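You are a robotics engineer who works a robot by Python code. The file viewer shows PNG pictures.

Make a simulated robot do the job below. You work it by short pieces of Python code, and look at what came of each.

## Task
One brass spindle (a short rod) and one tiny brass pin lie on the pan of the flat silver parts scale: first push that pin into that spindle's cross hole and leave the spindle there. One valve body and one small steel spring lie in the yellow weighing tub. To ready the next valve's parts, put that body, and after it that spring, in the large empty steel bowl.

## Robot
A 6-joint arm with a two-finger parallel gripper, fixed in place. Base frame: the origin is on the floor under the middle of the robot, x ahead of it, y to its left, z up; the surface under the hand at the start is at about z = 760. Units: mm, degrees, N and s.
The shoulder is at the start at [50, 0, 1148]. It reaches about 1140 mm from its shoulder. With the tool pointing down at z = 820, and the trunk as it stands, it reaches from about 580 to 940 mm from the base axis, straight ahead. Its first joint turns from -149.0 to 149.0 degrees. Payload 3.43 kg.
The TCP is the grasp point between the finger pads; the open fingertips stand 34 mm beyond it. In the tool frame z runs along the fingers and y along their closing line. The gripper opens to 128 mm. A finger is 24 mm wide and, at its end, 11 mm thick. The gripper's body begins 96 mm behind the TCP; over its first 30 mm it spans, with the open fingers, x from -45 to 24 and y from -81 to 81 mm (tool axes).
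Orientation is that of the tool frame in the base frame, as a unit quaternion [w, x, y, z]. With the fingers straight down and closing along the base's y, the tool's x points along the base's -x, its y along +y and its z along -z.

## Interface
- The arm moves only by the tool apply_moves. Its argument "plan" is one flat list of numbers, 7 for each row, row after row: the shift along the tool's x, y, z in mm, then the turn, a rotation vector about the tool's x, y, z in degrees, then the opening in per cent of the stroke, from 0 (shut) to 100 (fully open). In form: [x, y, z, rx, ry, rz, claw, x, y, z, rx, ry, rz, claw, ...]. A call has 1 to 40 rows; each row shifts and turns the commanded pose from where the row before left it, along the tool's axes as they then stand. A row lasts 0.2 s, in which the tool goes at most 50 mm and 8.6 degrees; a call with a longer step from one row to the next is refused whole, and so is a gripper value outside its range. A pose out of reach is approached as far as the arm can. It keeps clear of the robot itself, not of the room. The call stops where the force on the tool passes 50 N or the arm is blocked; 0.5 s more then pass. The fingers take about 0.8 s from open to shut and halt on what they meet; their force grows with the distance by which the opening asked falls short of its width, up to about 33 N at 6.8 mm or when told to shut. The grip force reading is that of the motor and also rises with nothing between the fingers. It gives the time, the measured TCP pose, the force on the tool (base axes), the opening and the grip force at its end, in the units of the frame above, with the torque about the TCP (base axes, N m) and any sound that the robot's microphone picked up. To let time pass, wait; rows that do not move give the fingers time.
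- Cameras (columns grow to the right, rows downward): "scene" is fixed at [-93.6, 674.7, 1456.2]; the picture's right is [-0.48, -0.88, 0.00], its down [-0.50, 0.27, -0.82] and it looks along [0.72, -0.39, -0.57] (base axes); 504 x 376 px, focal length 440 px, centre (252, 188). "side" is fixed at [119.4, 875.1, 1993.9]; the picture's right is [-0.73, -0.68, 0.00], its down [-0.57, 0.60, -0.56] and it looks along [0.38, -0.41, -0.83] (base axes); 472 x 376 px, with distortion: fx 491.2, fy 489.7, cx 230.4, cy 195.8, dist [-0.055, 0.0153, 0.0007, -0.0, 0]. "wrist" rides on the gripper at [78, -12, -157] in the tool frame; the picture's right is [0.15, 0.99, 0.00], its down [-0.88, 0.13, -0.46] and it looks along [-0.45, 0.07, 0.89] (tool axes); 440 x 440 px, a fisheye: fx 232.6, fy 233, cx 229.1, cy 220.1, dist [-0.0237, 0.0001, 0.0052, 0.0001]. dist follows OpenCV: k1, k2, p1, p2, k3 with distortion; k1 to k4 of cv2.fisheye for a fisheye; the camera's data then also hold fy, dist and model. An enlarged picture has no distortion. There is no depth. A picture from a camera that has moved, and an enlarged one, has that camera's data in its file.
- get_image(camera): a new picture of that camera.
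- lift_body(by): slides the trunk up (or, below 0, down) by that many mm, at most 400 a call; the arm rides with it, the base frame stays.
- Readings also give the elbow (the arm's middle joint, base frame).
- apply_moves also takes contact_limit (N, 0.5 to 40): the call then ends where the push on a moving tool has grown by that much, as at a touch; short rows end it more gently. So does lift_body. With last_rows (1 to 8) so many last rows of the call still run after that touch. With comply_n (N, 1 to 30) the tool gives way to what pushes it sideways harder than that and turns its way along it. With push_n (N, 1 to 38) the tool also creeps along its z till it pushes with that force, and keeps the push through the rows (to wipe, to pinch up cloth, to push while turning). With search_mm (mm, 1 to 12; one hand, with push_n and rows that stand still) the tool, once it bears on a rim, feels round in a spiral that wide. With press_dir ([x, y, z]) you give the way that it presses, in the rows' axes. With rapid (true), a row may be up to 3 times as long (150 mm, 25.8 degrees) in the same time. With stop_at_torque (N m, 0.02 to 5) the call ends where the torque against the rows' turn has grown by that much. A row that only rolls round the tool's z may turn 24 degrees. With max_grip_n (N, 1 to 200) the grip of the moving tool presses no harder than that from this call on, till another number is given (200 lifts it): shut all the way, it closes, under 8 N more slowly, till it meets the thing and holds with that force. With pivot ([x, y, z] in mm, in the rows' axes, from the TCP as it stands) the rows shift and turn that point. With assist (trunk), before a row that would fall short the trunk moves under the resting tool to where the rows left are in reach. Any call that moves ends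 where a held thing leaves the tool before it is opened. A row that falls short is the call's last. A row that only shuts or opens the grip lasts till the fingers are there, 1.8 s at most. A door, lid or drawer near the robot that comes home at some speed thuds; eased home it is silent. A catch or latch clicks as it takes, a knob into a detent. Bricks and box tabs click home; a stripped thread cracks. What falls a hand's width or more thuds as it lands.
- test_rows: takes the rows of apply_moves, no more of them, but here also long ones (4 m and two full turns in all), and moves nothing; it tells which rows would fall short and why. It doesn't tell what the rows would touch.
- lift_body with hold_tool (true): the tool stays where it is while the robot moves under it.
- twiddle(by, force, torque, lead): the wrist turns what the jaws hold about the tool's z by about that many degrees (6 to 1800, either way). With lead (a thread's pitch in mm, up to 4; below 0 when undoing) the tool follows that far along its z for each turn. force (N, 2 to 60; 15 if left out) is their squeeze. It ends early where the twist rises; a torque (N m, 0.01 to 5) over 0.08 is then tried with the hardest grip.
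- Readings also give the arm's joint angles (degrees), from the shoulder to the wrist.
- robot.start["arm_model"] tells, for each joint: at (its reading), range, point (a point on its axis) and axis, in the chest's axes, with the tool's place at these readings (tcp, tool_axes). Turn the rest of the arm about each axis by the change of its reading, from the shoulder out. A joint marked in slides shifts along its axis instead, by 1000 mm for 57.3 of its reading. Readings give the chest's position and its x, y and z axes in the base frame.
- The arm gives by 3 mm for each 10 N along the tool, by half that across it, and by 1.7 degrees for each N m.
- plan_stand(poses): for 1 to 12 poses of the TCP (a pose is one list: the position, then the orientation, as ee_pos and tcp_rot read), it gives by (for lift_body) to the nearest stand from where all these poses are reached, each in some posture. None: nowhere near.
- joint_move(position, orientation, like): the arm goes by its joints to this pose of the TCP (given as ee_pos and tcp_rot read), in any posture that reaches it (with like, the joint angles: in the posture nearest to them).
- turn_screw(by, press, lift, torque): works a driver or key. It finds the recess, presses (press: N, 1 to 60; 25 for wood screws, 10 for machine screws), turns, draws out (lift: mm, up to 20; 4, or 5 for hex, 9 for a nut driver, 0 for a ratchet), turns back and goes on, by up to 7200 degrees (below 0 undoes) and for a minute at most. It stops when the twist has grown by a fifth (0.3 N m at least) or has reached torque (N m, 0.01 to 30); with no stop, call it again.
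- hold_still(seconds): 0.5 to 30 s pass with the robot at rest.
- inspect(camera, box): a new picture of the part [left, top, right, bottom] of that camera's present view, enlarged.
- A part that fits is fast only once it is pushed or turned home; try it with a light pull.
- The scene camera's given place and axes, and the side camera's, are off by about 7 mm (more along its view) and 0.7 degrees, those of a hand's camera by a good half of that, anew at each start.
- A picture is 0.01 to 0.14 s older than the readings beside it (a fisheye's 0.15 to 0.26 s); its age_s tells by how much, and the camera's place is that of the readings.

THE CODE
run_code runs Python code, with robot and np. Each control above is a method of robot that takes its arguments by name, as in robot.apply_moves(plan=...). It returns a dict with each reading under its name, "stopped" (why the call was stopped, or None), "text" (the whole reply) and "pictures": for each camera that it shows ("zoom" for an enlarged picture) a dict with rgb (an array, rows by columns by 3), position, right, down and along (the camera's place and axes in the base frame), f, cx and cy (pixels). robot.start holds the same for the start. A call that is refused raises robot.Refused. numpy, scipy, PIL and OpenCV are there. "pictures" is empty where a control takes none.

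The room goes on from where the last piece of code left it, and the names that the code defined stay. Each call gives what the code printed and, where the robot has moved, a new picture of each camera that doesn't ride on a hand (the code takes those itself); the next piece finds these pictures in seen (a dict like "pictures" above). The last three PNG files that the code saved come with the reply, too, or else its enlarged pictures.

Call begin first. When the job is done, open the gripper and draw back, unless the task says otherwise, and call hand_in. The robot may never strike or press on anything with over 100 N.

Request:
begin()

```text
The code runs in /workdir/runs/start0.
time: 0.0
ee_pos: [820.8, 50.6, 1079.5]
tcp_rot: [0.0, 0.001, 1.0, 0.0]
wrist_force: [-0.3, -0.6, 0.5]
moment: [-0.01, 0.02, 0.03]
width: 128.0
grasp_force: 0.1
joint angles: [-3.7, 102.9, 0.0, 15.6, 0.0, -102.9, 3.7]
elbow: [725.3, 42.1, 1300.9]
trunk travel left (down, up): [-623.0, 87.0]
chest position: [0.4, 0.2, 1148.6]
chest axes: [[1.0, 0.0004, 0.0], [-0.0004, 1.0, 0.0], [0.0, 0.0, 1.0]]
at 0 s; pictures: scene, side
```

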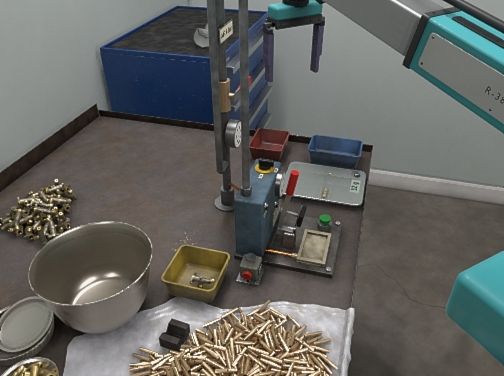

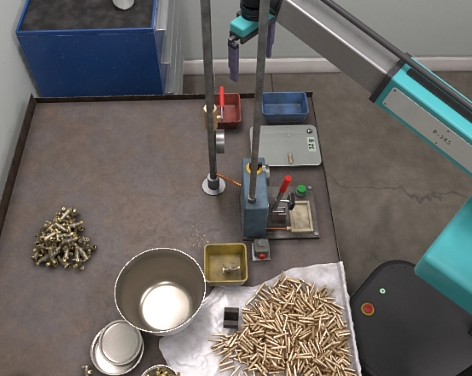

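```python
from PIL import Image
import json
print(robot.start.keys())
print(robot.start['arm_model'])
print(robot.start['text'])
def save(p,name,scale=1):
    im=Image.fromarray(p['rgb'].astype(np.uint8))
    if scale!=1: im=im.resize((int(im.width*scale),int(im.height*scale)),Image.LANCZOS)
    im.save(name)
r=robot.get_image(camera='wrist'); print(r['text']); 
p=r['pictures']['wrist']; print({k:v for k,v in p.items() if k!='rgb'})
save(p,'w.png',2)
r=robot.inspect(camera='scene',box=[280,150,380,225]); p=r['pictures']['zoom']; print(p['rgb'].shape,{k:v for k,v in p.items() if k!='rgb'}); save(p,'a.png')
r=robot.inspect(camera='side',box=[245,112,335,182]); save(r['pictures']['zoom'],'b.png')
```

```text
dict_keys(['stopped', 'text', 'time', 'ee_pos', 'tcp_rot', 'wrist_force', 'moment', 'width', 'grasp_force', 'joint angles', 'elbow', 'trunk travel left (down, up)', 'chest position', 'chest axes', 'pictures', 'arm_model'])
{'at': [-3.69, 102.93, 0.0, 15.58, 0.0, -102.93, 3.67], 'range': [[-147.0, 147.0], [38.0, 138.0], [0.0, 0.0], [0.0, 22.0], [-164.0, 164.0], [-115.0, 115.0], [-172.0, 172.0]], 'point': [[50.0, 0.0, -129.8], [50.1, 0.0, 0.2], [439.1, 25.1, 89.6], [723.1, 43.4, 154.9], [723.1, 43.4, 154.9], [820.4, 49.7, 177.3], [820.4, 49.7, 112.3]], 'axis': [[0.0, 0.0, -1.0], [0.0644, -0.9979, 0.0], [0.0, 0.0, 0.0], [0.9726, 0.0628, 0.2236], [0.9726, 0.0628, 0.2236], [0.0644, -0.9979, 0.0], [-0.0001, 0.0, -1.0]], 'slides': [False, False, False, True, False, False, False], 'tcp': [820.3, 49.7, -68.7], 'tool_axes': [[-1.0, -0.0004, 0.0001], [-0.0004, 1.0, 0.0], [-0.0001, 0.0, -1.0]]}
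time: 0.0
ee_pos: [820.8, 50.6, 1079.5]
tcp_rot: [0.0, 0.001, 1.0, 0.0]
wrist_force: [-0.3, -0.6, 0.5]
moment: [-0.01, 0.02, 0.03]
width: 128.0
grasp_force: 0.1
joint angles: [-3.7, 102.9, 0.0, 15.6, 0.0, -102.9, 3.7]
elbow: [725.3, 42.1, 1300.9]
trunk travel left (down, up): [-623.0, 87.0]
chest position: [0.4, 0.2, 1148.6]
chest axes: [[1.0, 0.0004, 0.0], [-0.0004, 1.0, 0.0], [0.0, 0.0, 1.0]]
taken
{'position': array([ 743.5,   39.4, 1237.1]), 'right': array([-0.1471,  0.9891, -0.001 ]), 'down': array([0.88  , 0.1313, 0.4564]), 'along': array([ 0.4516,  0.0661, -0.8898]), 'f': 232.6, 'cx': 229.1, 'cy': 220.1, 'fy': 233.0, 'dist': array([-0.0237,  0.0001,  0.0052,  0.0001]), 'model': 'fisheye', 'age_s': 0.189}
(376, 504, 3) {'position': array([ -93.6,  674.7, 1456.2]), 'right': array([-0.4756, -0.8797,  0.    ]), 'down': array([-0.5033,  0.2721, -0.8201]), 'along': array([ 0.7214, -0.39  , -0.5722]), 'f': 2204.3, 'cx': -139.0, 'cy': 190.5, 'age_s': 0.101}
at 0 s; pictures: w.png, a.png, b.png
```

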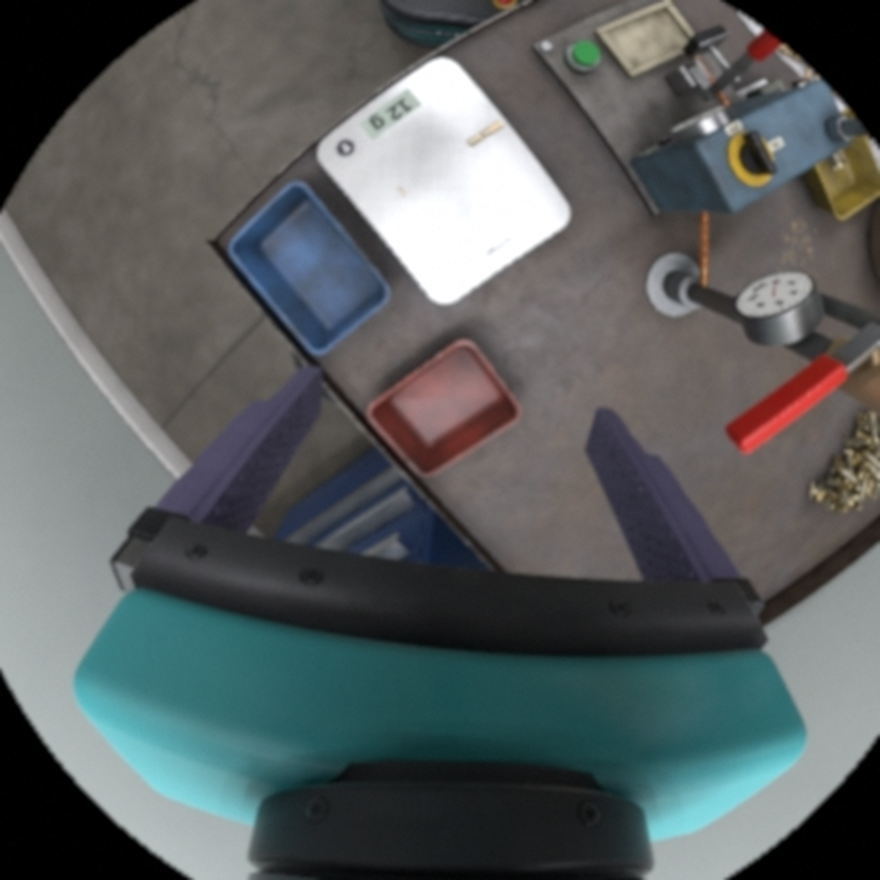

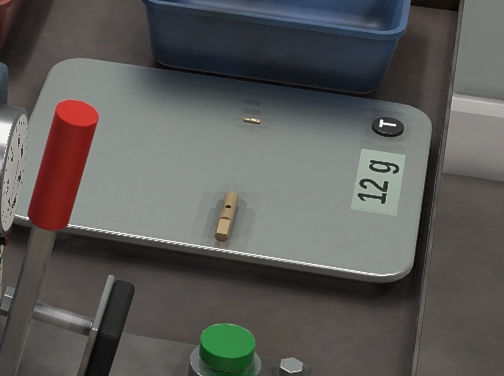

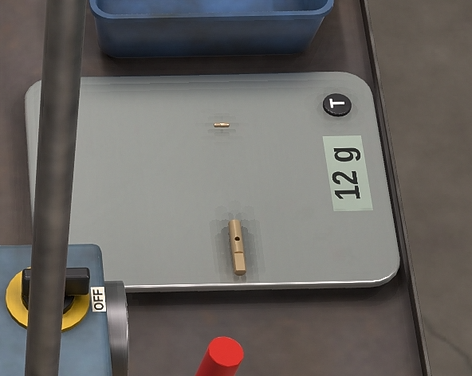

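```python
def zoom(cam,box,name=None,scale=1):
    r=robot.inspect(camera=cam,box=list(box)); p=r['pictures']['zoom']
    if name: save(p,name,scale)
    return p
z1=zoom('scene',[305,168,345,204],'a.png',2)
z2=zoom('side',[272,130,308,168],'b.png',2)
z3=zoom('side',[196,234,256,294],'c.png',2)
for p in (z1,z2,z3): print(p['rgb'].shape,{k:v for k,v in p.items() if k!='rgb'})
```

```text
(376, 504, 3) {'position': array([ -93.6,  674.7, 1456.2]), 'right': array([-0.4756, -0.8797,  0.    ]), 'down': array([-0.5033,  0.2721, -0.8201]), 'along': array([ 0.7214, -0.39  , -0.5722]), 'f': 4592.3, 'cx': -510.4, 'cy': 208.9, 'age_s': 0.101}
(376, 472, 3) {'position': array([ 119.4,  875.1, 1993.9]), 'right': array([-0.7299, -0.6836,  0.    ]), 'down': array([-0.5659,  0.6042, -0.5609]), 'along': array([ 0.3834, -0.4094, -0.8279]), 'f': 4830.8, 'cx': -351.3, 'cy': 650.7, 'age_s': 0.098}
(376, 472, 3) {'position': array([ 119.4,  875.1, 1993.9]), 'right': array([-0.7299, -0.6836,  0.    ]), 'down': array([-0.5659,  0.6042, -0.5609]), 'along': array([ 0.3834, -0.4094, -0.8279]), 'f': 3063.0, 'cx': 263.4, 'cy': -239.2, 'age_s': 0.098}
at 0 s; pictures: a.png, b.png, c.png
```

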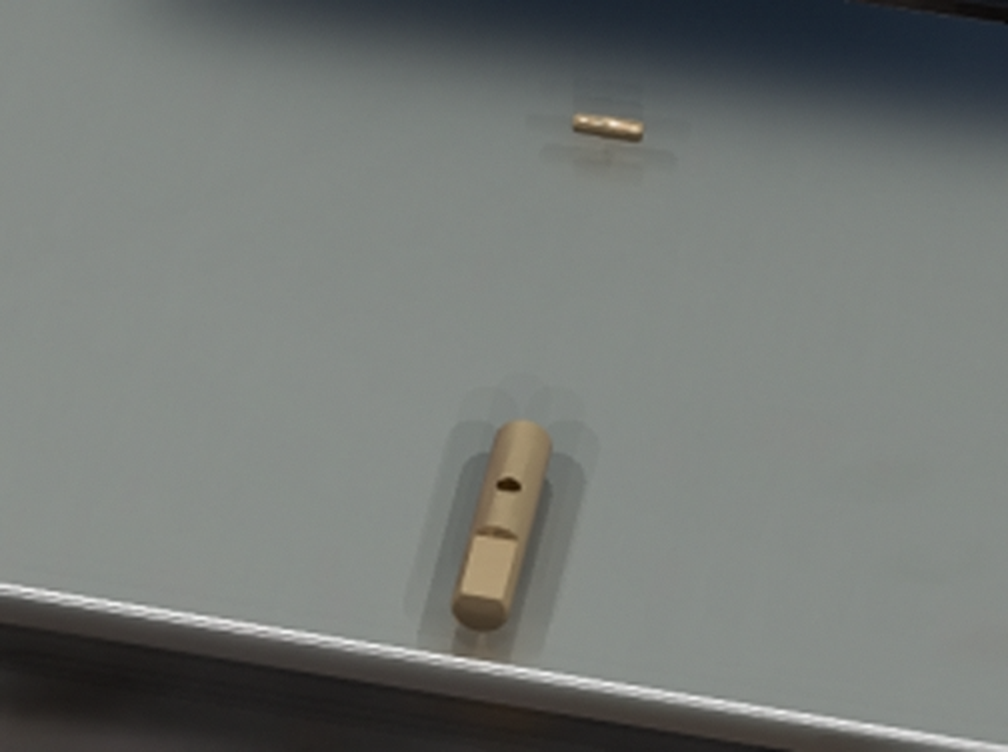

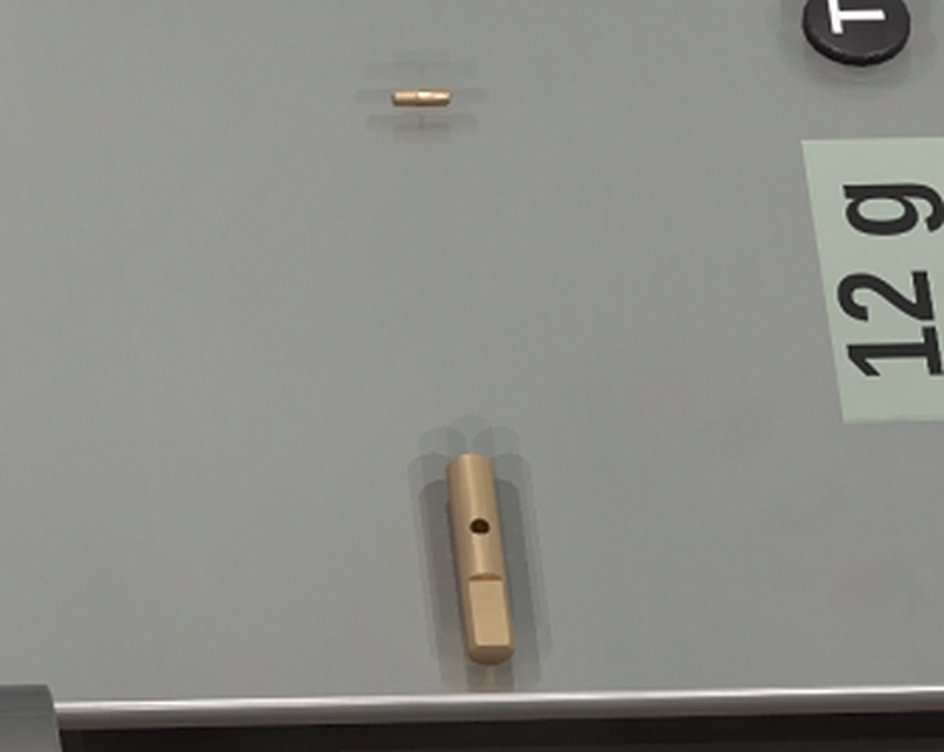

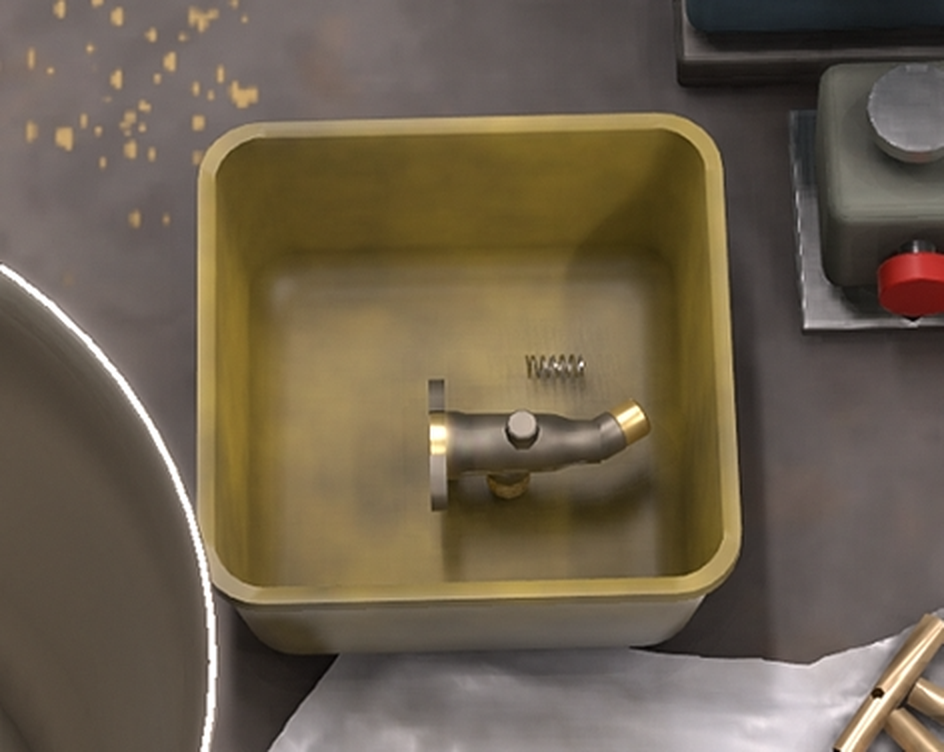

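```python
import cv2
from scipy.spatial.transform import Rotation as Rot
np.set_printoptions(precision=2,suppress=True,linewidth=150)
def ray(p,u,v):
    fx=p['f']; fy=p.get('fy',fx)
    x=(u-p['cx'])/fx; y=(v-p['cy'])/fy
    if p.get('model')=='fisheye':
        td=np.hypot(x,y); k=p['dist']; t=td
        for _ in range(20): t=td/(1+k[0]*t**2+k[1]*t**4+k[2]*t**6+k[3]*t**8)
        s=np.sin(t)/max(td,1e-9); d=np.array([x*s,y*s,np.cos(t)])
    elif 'dist' in p and p['dist'] is not None:
        q=cv2.undistortPoints(np.array([[[x,y]]],float),np.eye(3),np.array(p['dist'],float))[0,0]; d=np.array([q[0],q[1],1])
    else: d=np.array([x,y,1])
    w=d[0]*p['right']+d[1]*p['down']+d[2]*p['along']
    return np.array(p['position'],float),w/np.linalg.norm(w)
def proj(p,X):
    d=np.array(X,float)-p['position']; c=np.array([d@p['right'],d@p['down'],d@p['along']])
    fx=p['f']; fy=p.get('fy',fx)
    if p.get('model')=='fisheye':
        r=np.hypot(c[0],c[1]); t=np.arctan2(r,c[2]); k=p['dist']; td=t*(1+k[0]*t**2+k[1]*t**4+k[2]*t**6+k[3]*t**8)
        x,y=c[0]/r*td,c[1]/r*td
    else:
        x,y=c[0]/c[2],c[1]/c[2]
        if 'dist' in p and p['dist'] is not None:
            k=p['dist']; r2=x*x+y*y; s=1+k[0]*r2+k[1]*r2*r2+k[4]*r2**3
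            x,y=x*s+2*k[2]*x*y+k[3]*(r2+2*x*x),y*s+k[2]*(r2+2*y*y)+2*k[3]*x*y
    return np.array([p['cx']+fx*x,p['cy']+fy*y])
def tri(*rays):
    A=np.zeros((3,3));b=np.zeros(3)
    for o,d in rays:
        M=np.eye(3)-np.outer(d,d);A+=M;b+=M@o
    X=np.linalg.solve(A,b)
    return X,np.array([np.linalg.norm(np.cross(X-o,d)) for o,d in rays])
def onz(r,z):
    o,d=r; return o+d*(z-o[2])/d[2]
w0=robot.get_image(camera='wrist')['pictures']['wrist']
SC=robot.start['pictures']['scene']; SD=robot.start['pictures']['side']
print('hole',tri(ray(z1,254,242),ray(z2,240,263),ray(w0,241,67.5)))
print('pin',tri(ray(z1,304,63.5),ray(z2,210.5,49),ray(w0,201,95.5)))
print('pin ends',onz(ray(z1,286.5,61),780),onz(ray(z1,321.5,66),780),onz(ray(z2,195.5,49),780),onz(ray(z2,226,49),780))
zoom('scene',[255,0,335,80],'a.png',2)
zoom('side',[215,5,275,85],'b.png',2)
zw=zoom('wrist',[190,45,265,120],'c.png',2)
```

```text
hole (array([650.44,  45.45, 781.91]), array([5.33, 9.94, 4.91]))
pin (array([717.01, -21.11, 777.57]), array([ 5.95, 10.14,  4.57]))
pin ends [718.01  -8.47 780.  ] [711.52 -15.29 780.  ] [713.94 -24.92 780.  ] [706.56 -31.84 780.  ]
at 0 s; pictures: a.png, b.png, c.png
```

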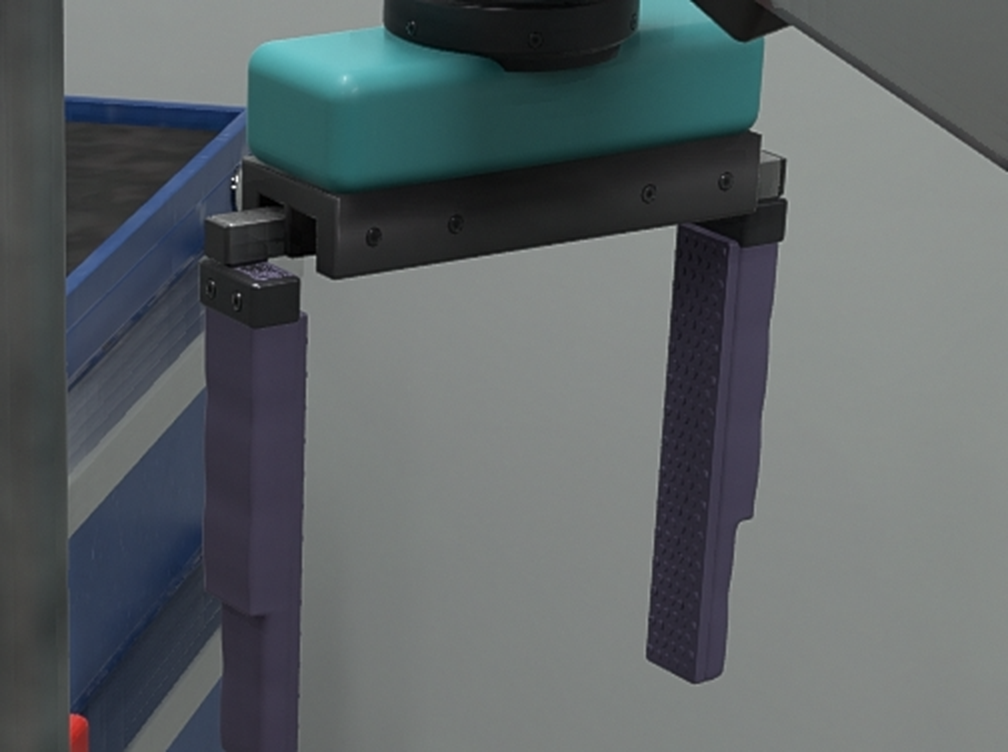

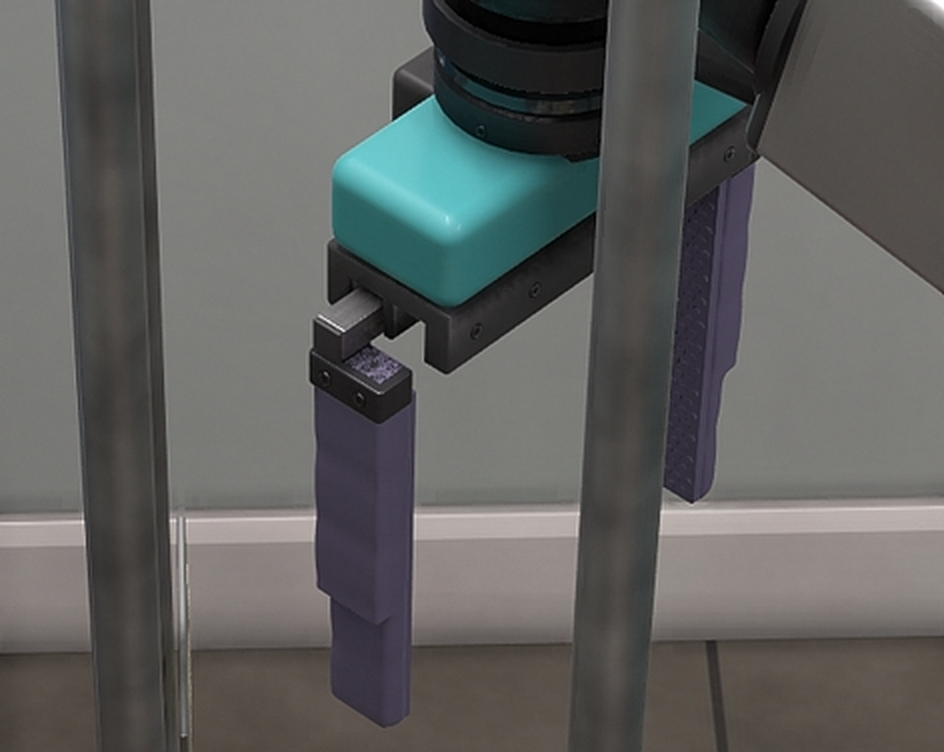

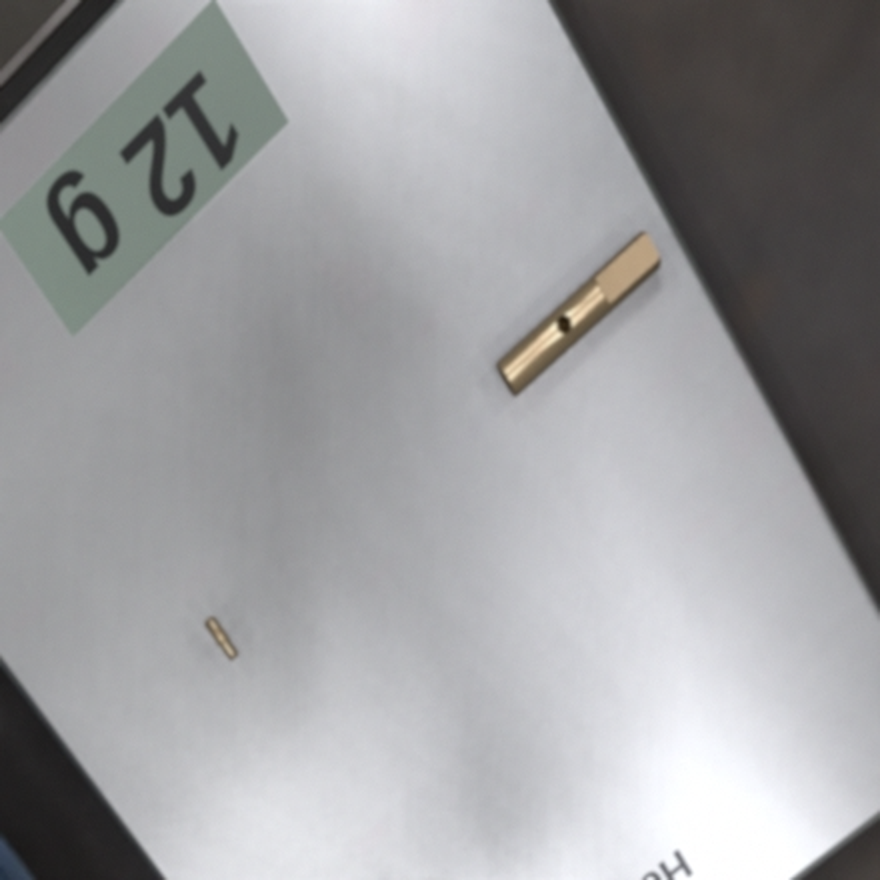

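```python
def projN(p,X):
    d=X-p['position']; c=np.stack([d@p['right'],d@p['down'],d@p['along']],-1)
    fx=p['f']; fy=p.get('fy',fx)
    if p.get('model')=='fisheye':
        r=np.hypot(c[...,0],c[...,1])+1e-9; t=np.arctan2(r,c[...,2]); k=p['dist']; td=t*(1+k[0]*t**2+k[1]*t**4+k[2]*t**6+k[3]*t**8)
        x,y=c[...,0]/r*td,c[...,1]/r*td
    else:
        x,y=c[...,0]/c[...,2],c[...,1]/c[...,2]
        if 'dist' in p and p['dist'] is not None:
            k=p['dist']; r2=x*x+y*y; s=1+k[0]*r2+k[1]*r2*r2+k[4]*r2**3
            x,y=x*s+2*k[2]*x*y+k[3]*(r2+2*x*x),y*s+k[2]*(r2+2*y*y)+2*k[3]*x*y
    return np.stack([p['cx']+fx*x,p['cy']+fy*y],-1)
def ortho(p,x0,x1,y0,y1,z,res,grid=100,name=None):
    # picture: up = +x, left = +y
    xs=np.arange(x1,x0,-res); ys=np.arange(y1,y0,-res)
    Xg,Yg=np.meshgrid(xs,ys,indexing='ij')
    uv=projN(p,np.stack([Xg,Yg,np.full_like(Xg,z,dtype=float)],-1).astype(float)).astype(np.float32)
    im=cv2.remap(p['rgb'].astype(np.uint8),uv[...,0]-0.5,uv[...,1]-0.5,cv2.INTER_CUBIC)
    im=np.ascontiguousarray(im)
    if grid:
        for x in np.arange(np.ceil(x0/grid)*grid,x1,grid):
            r=int(round((x1-x)/res)); ov=im.copy(); cv2.line(ov,(0,r),(im.shape[1],r),(0,255,255),1); im=cv2.addWeighted(ov,.4,im,.6,0); cv2.putText(im,'%g'%x,(2,r-2),0,0.45,(255,255,0),1)
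        for y in np.arange(np.ceil(y0/grid)*grid,y1,grid):
            c=int(round((y1-y)/res)); ov=im.copy(); cv2.line(ov,(c,0),(c,im.shape[0]),(0,255,255),1); im=cv2.addWeighted(ov,.4,im,.6,0); cv2.putText(im,'%g'%y,(c+2,12),0,0.45,(255,255,0),1)
    if name: Image.fromarray(im).save(name)
    return im
ortho(SD,200,1200,-250,850,760,1.1,name='a.png')
ortho(w0,400,1100,-250,550,760,0.8,name='b.png')
zoom('scene',[170,0,380,300],'c.png',2.5);
```

```text
at 0 s; pictures: a.png, b.png, c.png
```

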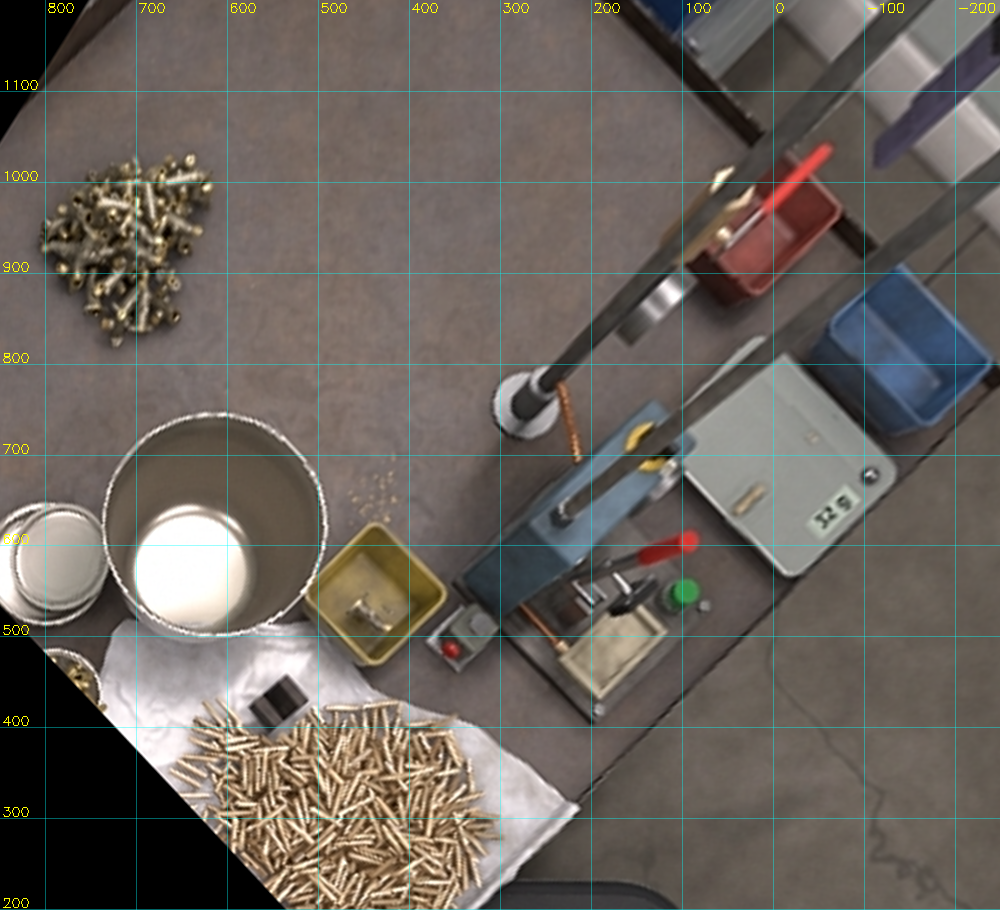

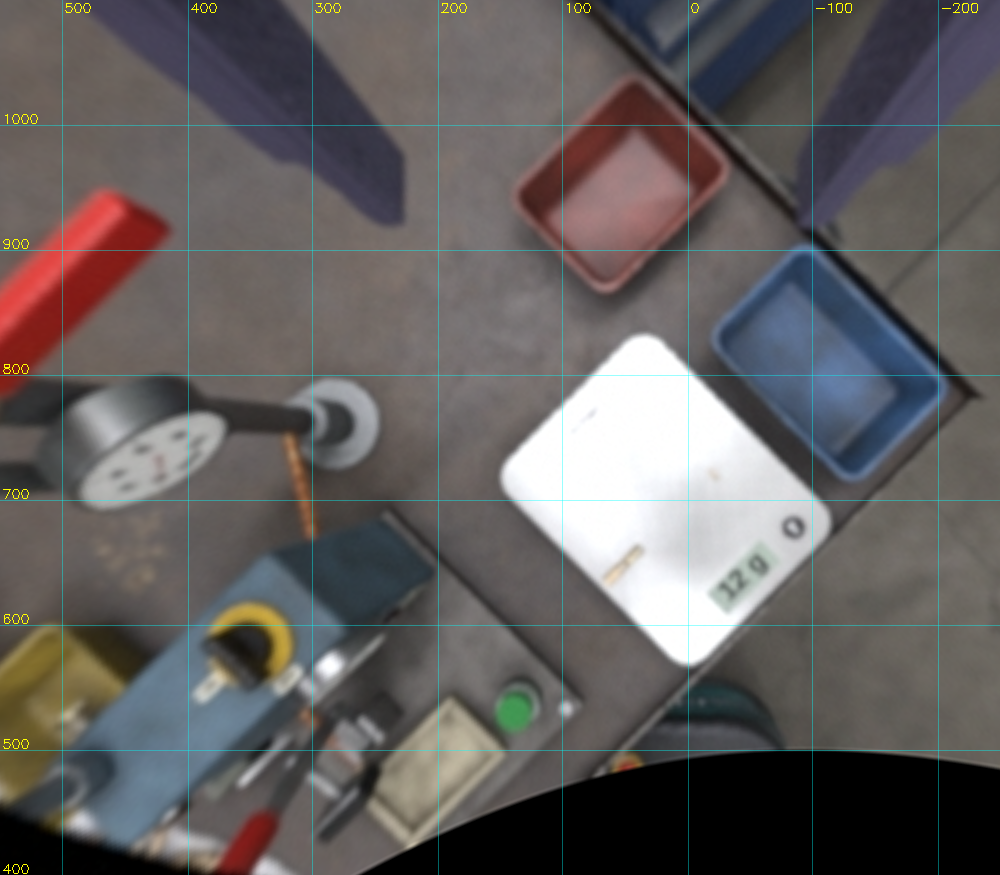

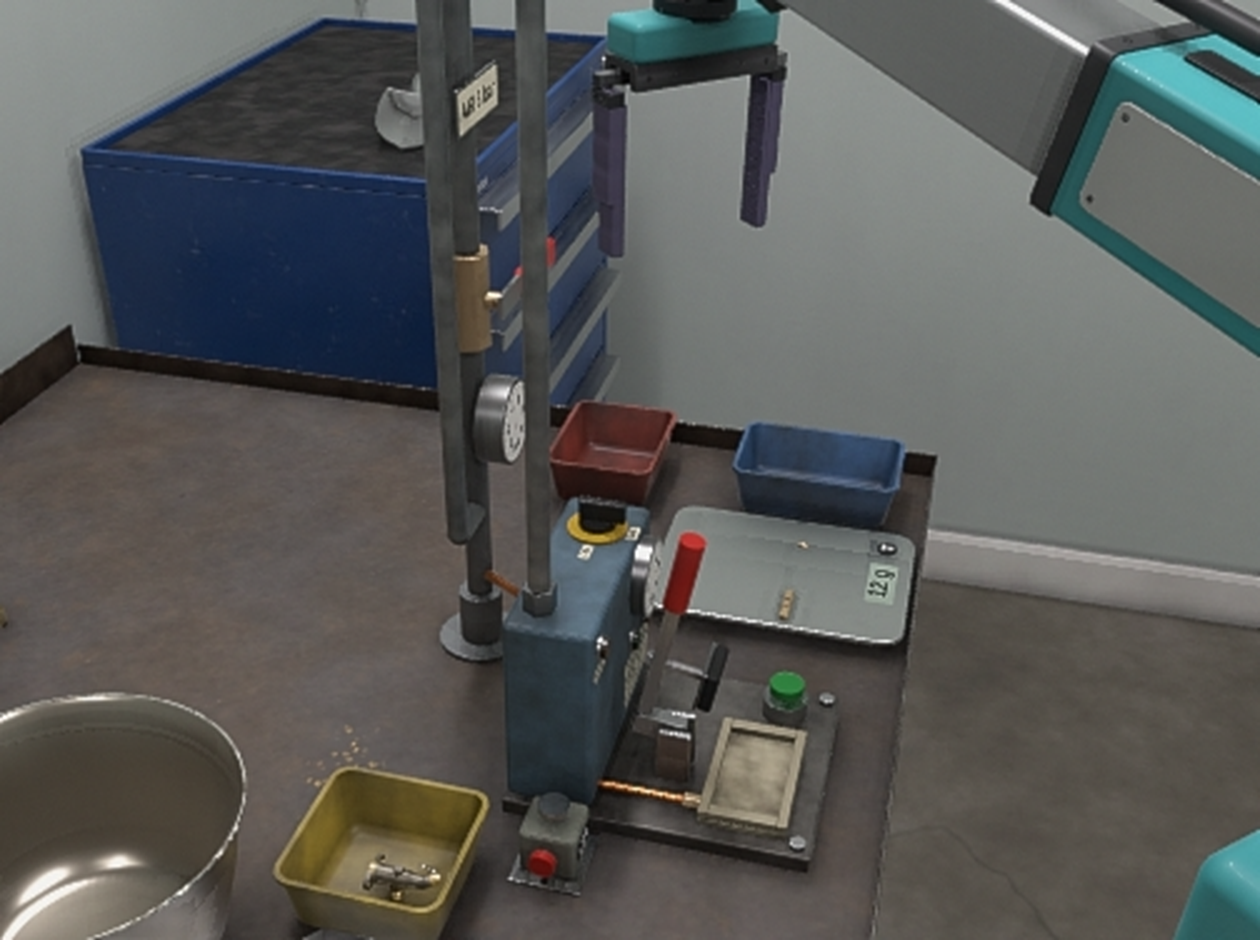

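```python
zs=zoom('side',[180,60,340,280],'a.png',3)
zc=zoom('scene',[170,0,380,300])
zw1=zoom('wrist',[250,0,440,240],'b.png',2.5)
print(zs['rgb'].shape, zw1['rgb'].shape)
```

```text
(376, 472, 3) (440, 440, 3)
at 0 s; pictures: a.png, b.png
```

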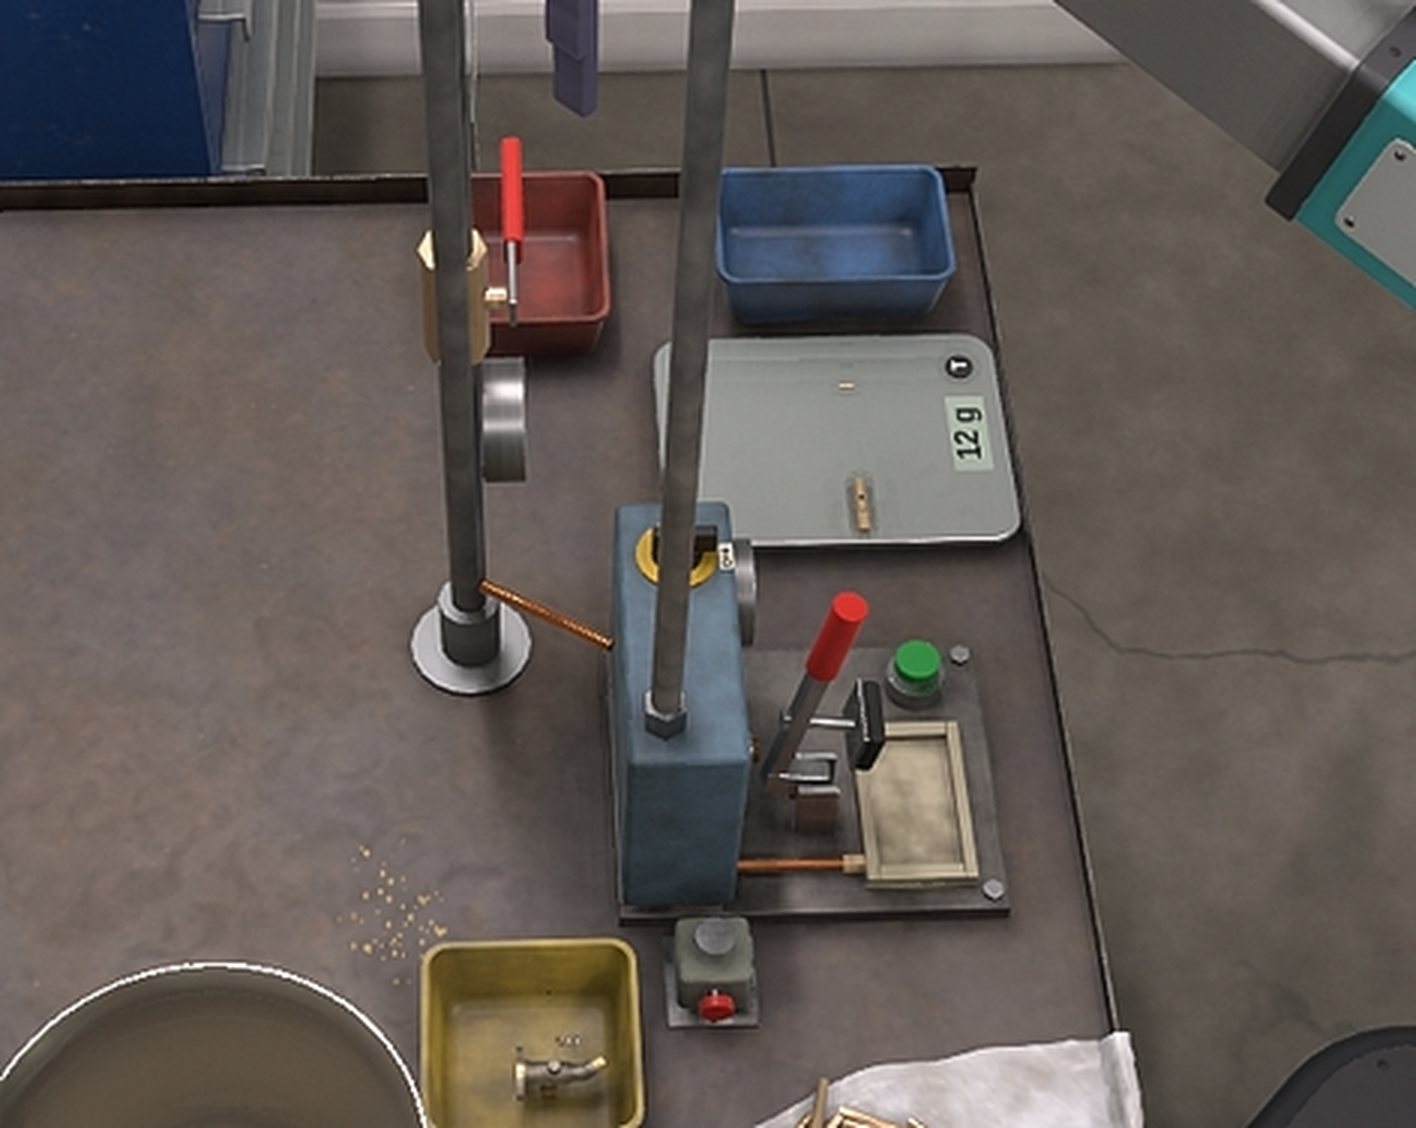

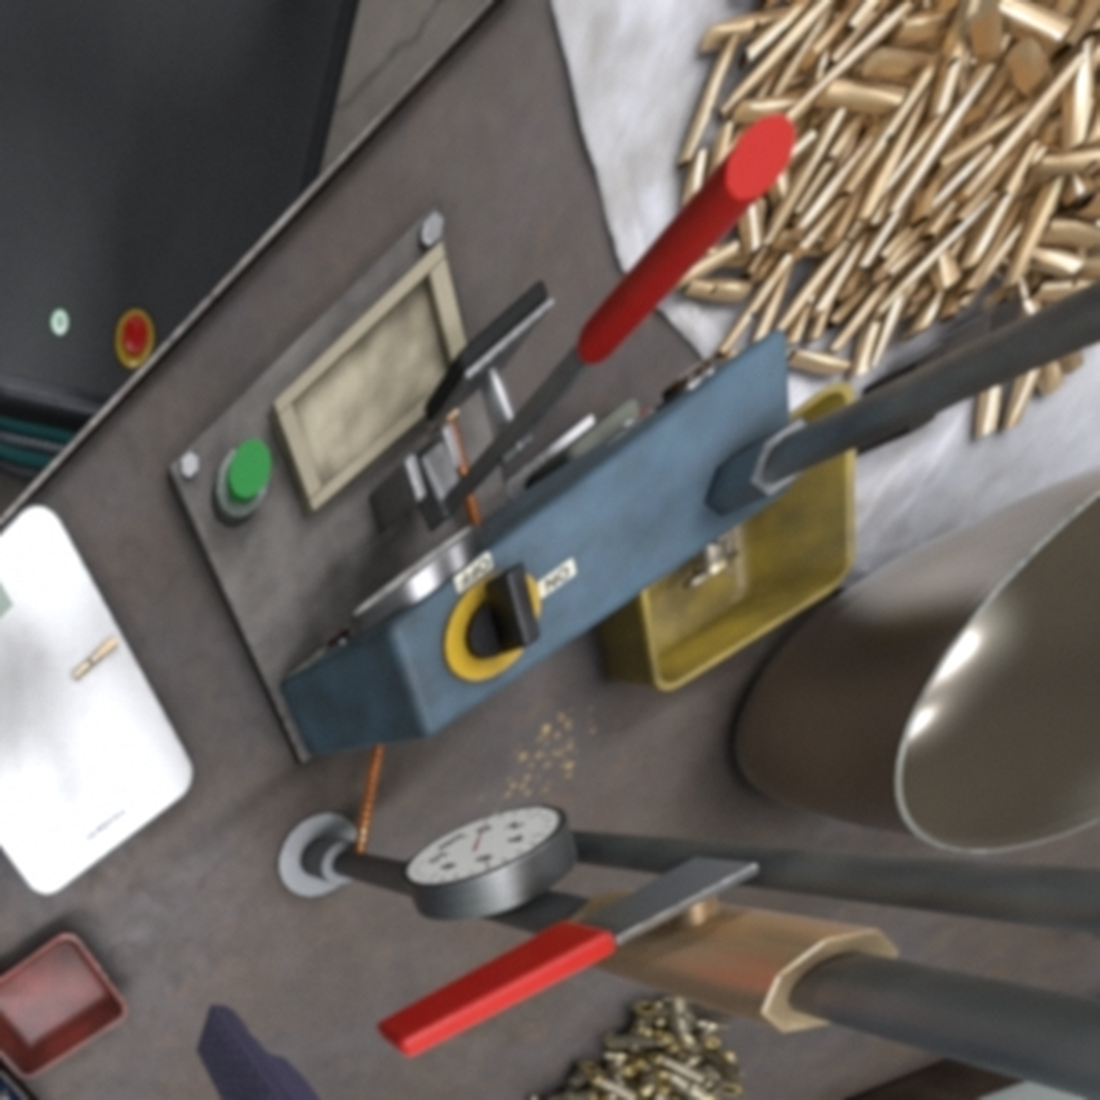

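```python
def T3(a,b,c):
    rs=[]
    if a: rs.append(ray(zc,a[0]/2.5,a[1]/2.5))
    if b: rs.append(ray(zs,b[0]/3,b[1]/3))
    if c: rs.append(ray(zw1,c[0]/2.5,c[1]/2.5))
    return tri(*rs)
print('lever top',T3((692,541),(849,606),(760,157)))
print('green',T3((787,684),(917,657),(250,468)))
print('pole1 foot',T3((540,595),(667,705),(780,458)))
print('pole2 foot',T3((480,600),(470,605),(335,860)))
print('valve handle tip',T3((555,240),(511,140),(392,1040)))
print('switch',T3((602,505),(690,535),(520,600)))
print('scale corner',T3((905,640),(1015,535),(37,507)))
print('bolt',T3((826,698),(960,653),(190,464)))
print('pole3 elbow',T3((462,530),None,(578,848)))

ST={'r':robot.start}
def Rq(q): return Rot.from_quat([q[1],q[2],q[3],q[0]]).as_matrix()
def qR(R):
    q=Rot.from_matrix(R).as_quat(); return [q[3],q[0],q[1],q[2]]
def upd(r):
    ST['r']=r; return r
def pose():
    r=ST['r']; return np.array(r['ee_pos'],float),Rq(r['tcp_rot'])
def show(r):
    print('t',r['time'],'pos',r['ee_pos'],'q',r['tcp_rot'],'F',r['wrist_force'],'w',r['width'],'g',r['grasp_force'],'J',r['joint angles'],'stopped',r['stopped'])
def mkrows(P0,R0,P1,R1,claw,step=25,astep=5,nmin=1):
    rv=Rot.from_matrix(R0.T@R1).as_rotvec(); ang=np.degrees(np.linalg.norm(rv))
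    n=max(nmin,int(np.ceil(np.linalg.norm(P1-P0)/step)),int(np.ceil(ang/astep)))
    rows=[];R=R0.copy();dP=(P1-P0)/n;dR=Rot.from_rotvec(rv/n).as_matrix()
    for i in range(n):
        rows.append(list(R.T@dP)+list(np.degrees(rv/n))+[claw]); R=R@dR
    return rows
def flat(rows): return [float(x) for r in rows for x in r]
def Rtool(yaw,tilt=0):
    # yaw: heading of -x tool (deg from base x); tilt>0 swings the fingers forward along the heading (camera goes underneath)
    R0=np.diag([-1.,1,-1])
    return Rot.from_euler('z',yaw,degrees=True).as_matrix()@Rot.from_euler('y',-tilt,degrees=True).as_matrix()@R0
print(Rtool(44,60))
print(robot.start['ee_pos'],robot.start['tcp_rot'])
for tilt in (0,30,60,70,75,80):
    R=Rtool(44,tilt); c=np.array([717,-21,777.])-R@np.array([12,0,34.])
    print(tilt,c,'wrist',c-R[:,2]*246,'cam',c+R@np.array([78,-12,-157]),robot.plan_stand(poses=[list(c)+qR(R)])['text'])
```

```text
lever top (array([527.78, 233.52, 968.72]), array([5.37, 8.68, 3.61]))
green (array([542.32, 128.08, 798.88]), array([4.65, 9.23, 4.93]))
pole1 foot (array([567.7 , 325.45, 934.85]), array([6.35, 9.29, 4.59]))
pole2 foot (array([759.02, 279.18, 795.82]), array([8.6 , 9.91, 2.75]))
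valve handle tip (array([ 809.89,  181.26, 1068.77]), array([6.84, 6.51, 1.01]))
switch (array([630.77, 238.93, 942.31]), array([7.51, 9.91, 3.15]))
scale corner (array([567.37,  -7.6 , 770.79]), array([1.69, 7.53, 7.52]))
bolt (array([535.14,  92.94, 775.15]), array([4.6 , 9.74, 5.29]))
pole3 elbow (array([715.47, 337.33, 916.39]), array([20.74, 20.74]))
[[-0.36 -0.69  0.62]
 [-0.35  0.72  0.6 ]
 [-0.87  0.   -0.5 ]]
[820.8, 50.6, 1079.5] [0.0, 0.001, 1.0, 0.0]
0 [725.63 -12.66 811.  ] wrist [ 725.63  -12.66 1057.  ] cam [677.86 -75.48 968.  ] by: 0.0
30 [712.25 -25.59 812.44] wrist [ 623.77 -111.03 1025.49] cam [ 615.52 -135.68  909.41] by: 0.0
60 [700.14 -37.29 804.39] wrist [ 546.89 -185.28  927.39] cam [ 582.61 -167.46  815.34] by: 0.0
70 [696.97 -40.34 799.9 ] wrist [ 530.68 -200.92  884.04] cam [ 579.99 -169.99  780.31] by: 0.0
75 [695.61 -41.66 797.39] wrist [ 524.68 -206.72  861.06] cam [ 580.34 -169.66  762.68] by: 0.0
80 [694.41 -42.81 794.72] wrist [ 520.14 -211.1   837.44] cam [ 581.79 -168.26  745.17] by: 0.0
at 0 s; pictures: scene, side
```

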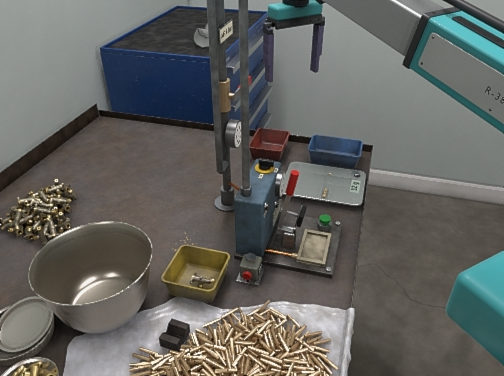

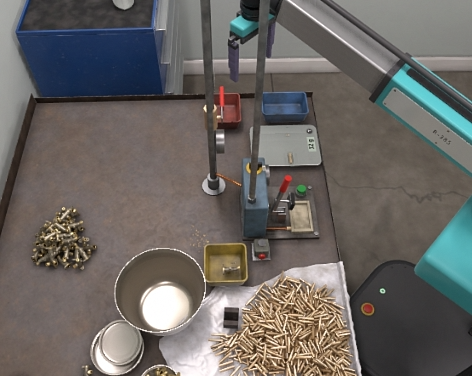

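```python
def goto(P1,R1=None,claw=None,step=25,astep=5,quiet=False,nmin=1,hold=0,**kw):
    P0,R0=pose()
    if R1 is None: R1=R0
    if claw is None: claw=ST.get('claw',100)
    ST['claw']=claw
    rows=mkrows(P0,R0,np.array(P1,float),R1,claw,step,astep,nmin)+[[0,0,0,0,0,0,claw]]*hold
    while rows:
        r=upd(robot.apply_moves(plan=flat(rows[:40]),**kw)); rows=rows[40:]
        if r['stopped']: break
    if not quiet: show(r)
    return r
r=goto([770,-10,1079.5])
r=goto([715,15,930],Rtool(44,0))
print(r['text'])
w1=robot.get_image(camera='wrist')['pictures']['wrist']; save(w1,'w.png',2)
```

```text
t 0.7 pos [813.6, 43.5, 1078.2] q [0.0, 0.0, 1.0, 0.0] F [0.5, 0.0, 1.4] w 128.0 g 0.1 J [-3.2, 103.0, 0.0, 15.2, 0.0, -103.0, 3.1] stopped None
t 3.0 pos [713.0, 13.6, 928.4] q [0.001, -0.373, 0.928, -0.002] F [-0.7, 1.0, -0.4] w 128.0 g 0.1 J [-1.2, 92.4, 0.0, 8.3, -0.1, -92.2, -42.7] stopped None
time: 3.0
ee_pos: [713.0, 13.6, 928.4]
tcp_rot: [0.001, -0.373, 0.928, -0.002]
wrist_force: [-0.7, 1.0, -0.4]
moment: [-0.01, 0.02, 0.01]
width: 128.0
grasp_force: 0.1
joint angles: [-1.2, 92.4, 0.0, 8.3, -0.1, -92.2, -42.7]
elbow: [610.4, 13.8, 1171.2]
joints allow a turn about the tool's z of: [210.0, -130.0]
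trunk travel left (down, up): [-623.0, 87.0]
chest position: [0.3, 0.3, 1148.7]
chest axes: [[1.0, 0.0004, 0.0001], [-0.0004, 1.0, -0.0001], [-0.0001, 0.0001, 1.0]]
at 3 s; pictures: scene, side, w.png
```

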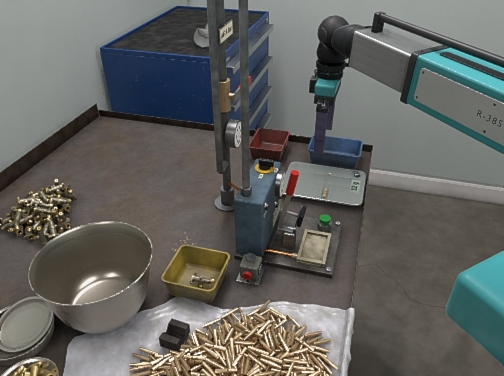

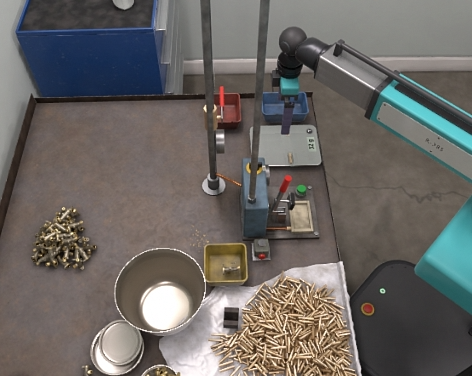

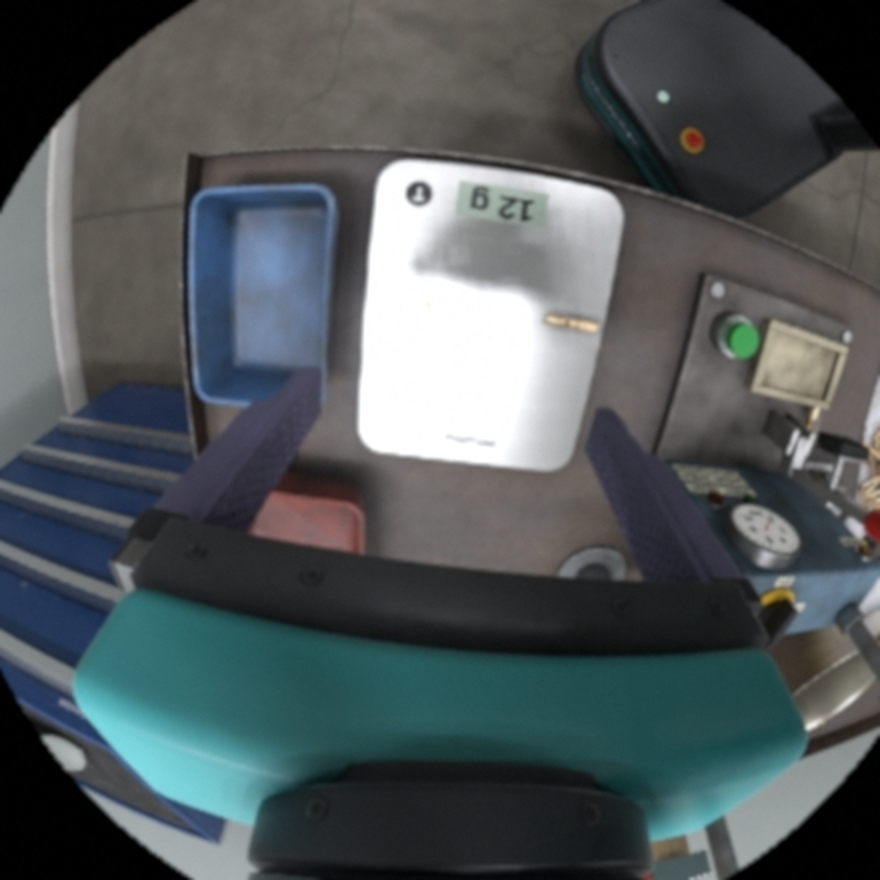

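```python
P0,R0=pose()
rows=mkrows(P0,R0,np.array([700,15,900.]),R0,100,step=10); print(np.array(rows))
r=upd(robot.apply_moves(plan=flat(rows))); print(r['text'])
r=upd(robot.hold_still(seconds=0.5)); print(r['text'])
```

```text
[[  2.11   2.53   7.09   0.     0.     0.   100.  ]
 [  2.11   2.53   7.09   0.     0.     0.   100.  ]
 [  2.11   2.53   7.09   0.     0.     0.   100.  ]
 [  2.11   2.53   7.09   0.     0.     0.   100.  ]]
time: 4.1
ee_pos: [700.6, 15.2, 902.2]
tcp_rot: [0.001, -0.373, 0.928, -0.002]
wrist_force: [0.4, -0.2, 0.4]
moment: [0.03, 0.02, 0.02]
width: 128.0
grasp_force: 0.1
joint angles: [-1.3, 90.1, 0.0, 7.5, -0.1, -89.9, -42.4]
elbow: [602.0, 13.6, 1148.0]
joints allow a turn about the tool's z of: [210.0, -130.0]
trunk travel left (down, up): [-623.0, 87.0]
chest position: [0.3, 0.2, 1148.7]
chest axes: [[1.0, 0.0004, 0.0001], [-0.0004, 1.0, 0.0], [-0.0001, 0.0, 1.0]]
time: 4.6
ee_pos: [700.7, 15.0, 902.2]
tcp_rot: [0.001, -0.373, 0.928, -0.002]
wrist_force: [-0.7, 0.9, -1.2]
mean force: [-0.19, -0.06, -0.02]
moment: [0.03, 0.02, 0.01]
width: 128.0
grasp_force: 0.0
joint angles: [-1.3, 90.1, 0.0, 7.5, -0.1, -89.9, -42.4]
elbow: [602.0, 13.6, 1148.0]
trunk travel left (down, up): [-623.0, 87.0]
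chest position: [0.3, 0.2, 1148.6]
chest axes: [[1.0, 0.0004, 0.0001], [-0.0004, 1.0, 0.0], [-0.0001, 0.0, 1.0]]
at 5 s; pictures: scene, side
```

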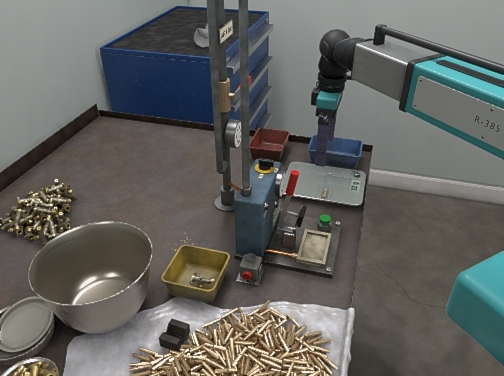

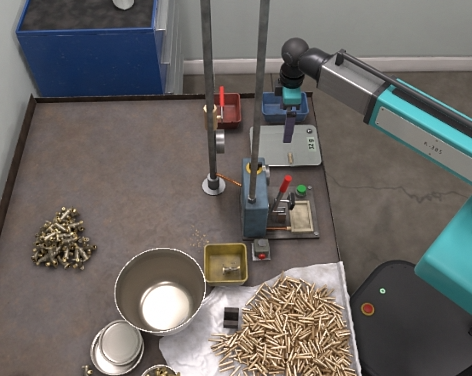

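```python
STD=('time:','ee_pos','tcp_rot','wrist_force','moment','width','grasp_force','joint angles','elbow','joints allow','trunk travel','chest ','mean force')
LOG=[]
def upd(r):
    ST['r']=r; LOG.append(r['text'])
    for l in r['text'].split('\n'):
        if not l.startswith(STD): print('  >>',l)
    return r
def wimg(): return robot.get_image(camera='wrist')['pictures']['wrist']
def zat(cam,X,half,name=None,scale=2,base=None):
    if base is None: base={'scene':SC,'side':SD}.get(cam) or wimg()
    u,v=proj(base,X); H,W=base['rgb'].shape[:2]
    hx=half*W/H
    return zoom(cam,[u-hx,v-half,u+hx,v+half],name,scale)
HOLE=np.array([650.4,45.5,782]); PIN=np.array([717,-21,777.])
r=goto([690,15,850],Rtool(44,0),claw=100)
w2=wimg()
a=zat('wrist',HOLE,30,'a.png',base=w2); b=zat('wrist',PIN,18,'b.png',base=w2); save(w2,'w.png',2)
print({k:v for k,v in a.items() if k!='rgb'})
```

```text
t 5.7 pos [691.1, 14.3, 850.0] q [-0.002, -0.377, 0.926, 0.001] F [0.4, -0.2, 0.4] w 128.0 g 0.1 J [-1.3, 85.4, 0.0, 7.1, 0.1, -85.7, -42.9] stopped None
{'position': array([ 643.5,  -47.2, 1008.3]), 'right': array([-0.79,  0.61,  0.01]), 'down': array([0.54, 0.71, 0.45]), 'along': array([ 0.27,  0.36, -0.89]), 'f': 1564.8, 'cx': -118.0, 'cy': 451.4, 'age_s': 0.179}
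at 6 s; pictures: scene, side, a.png, b.png, w.png
```

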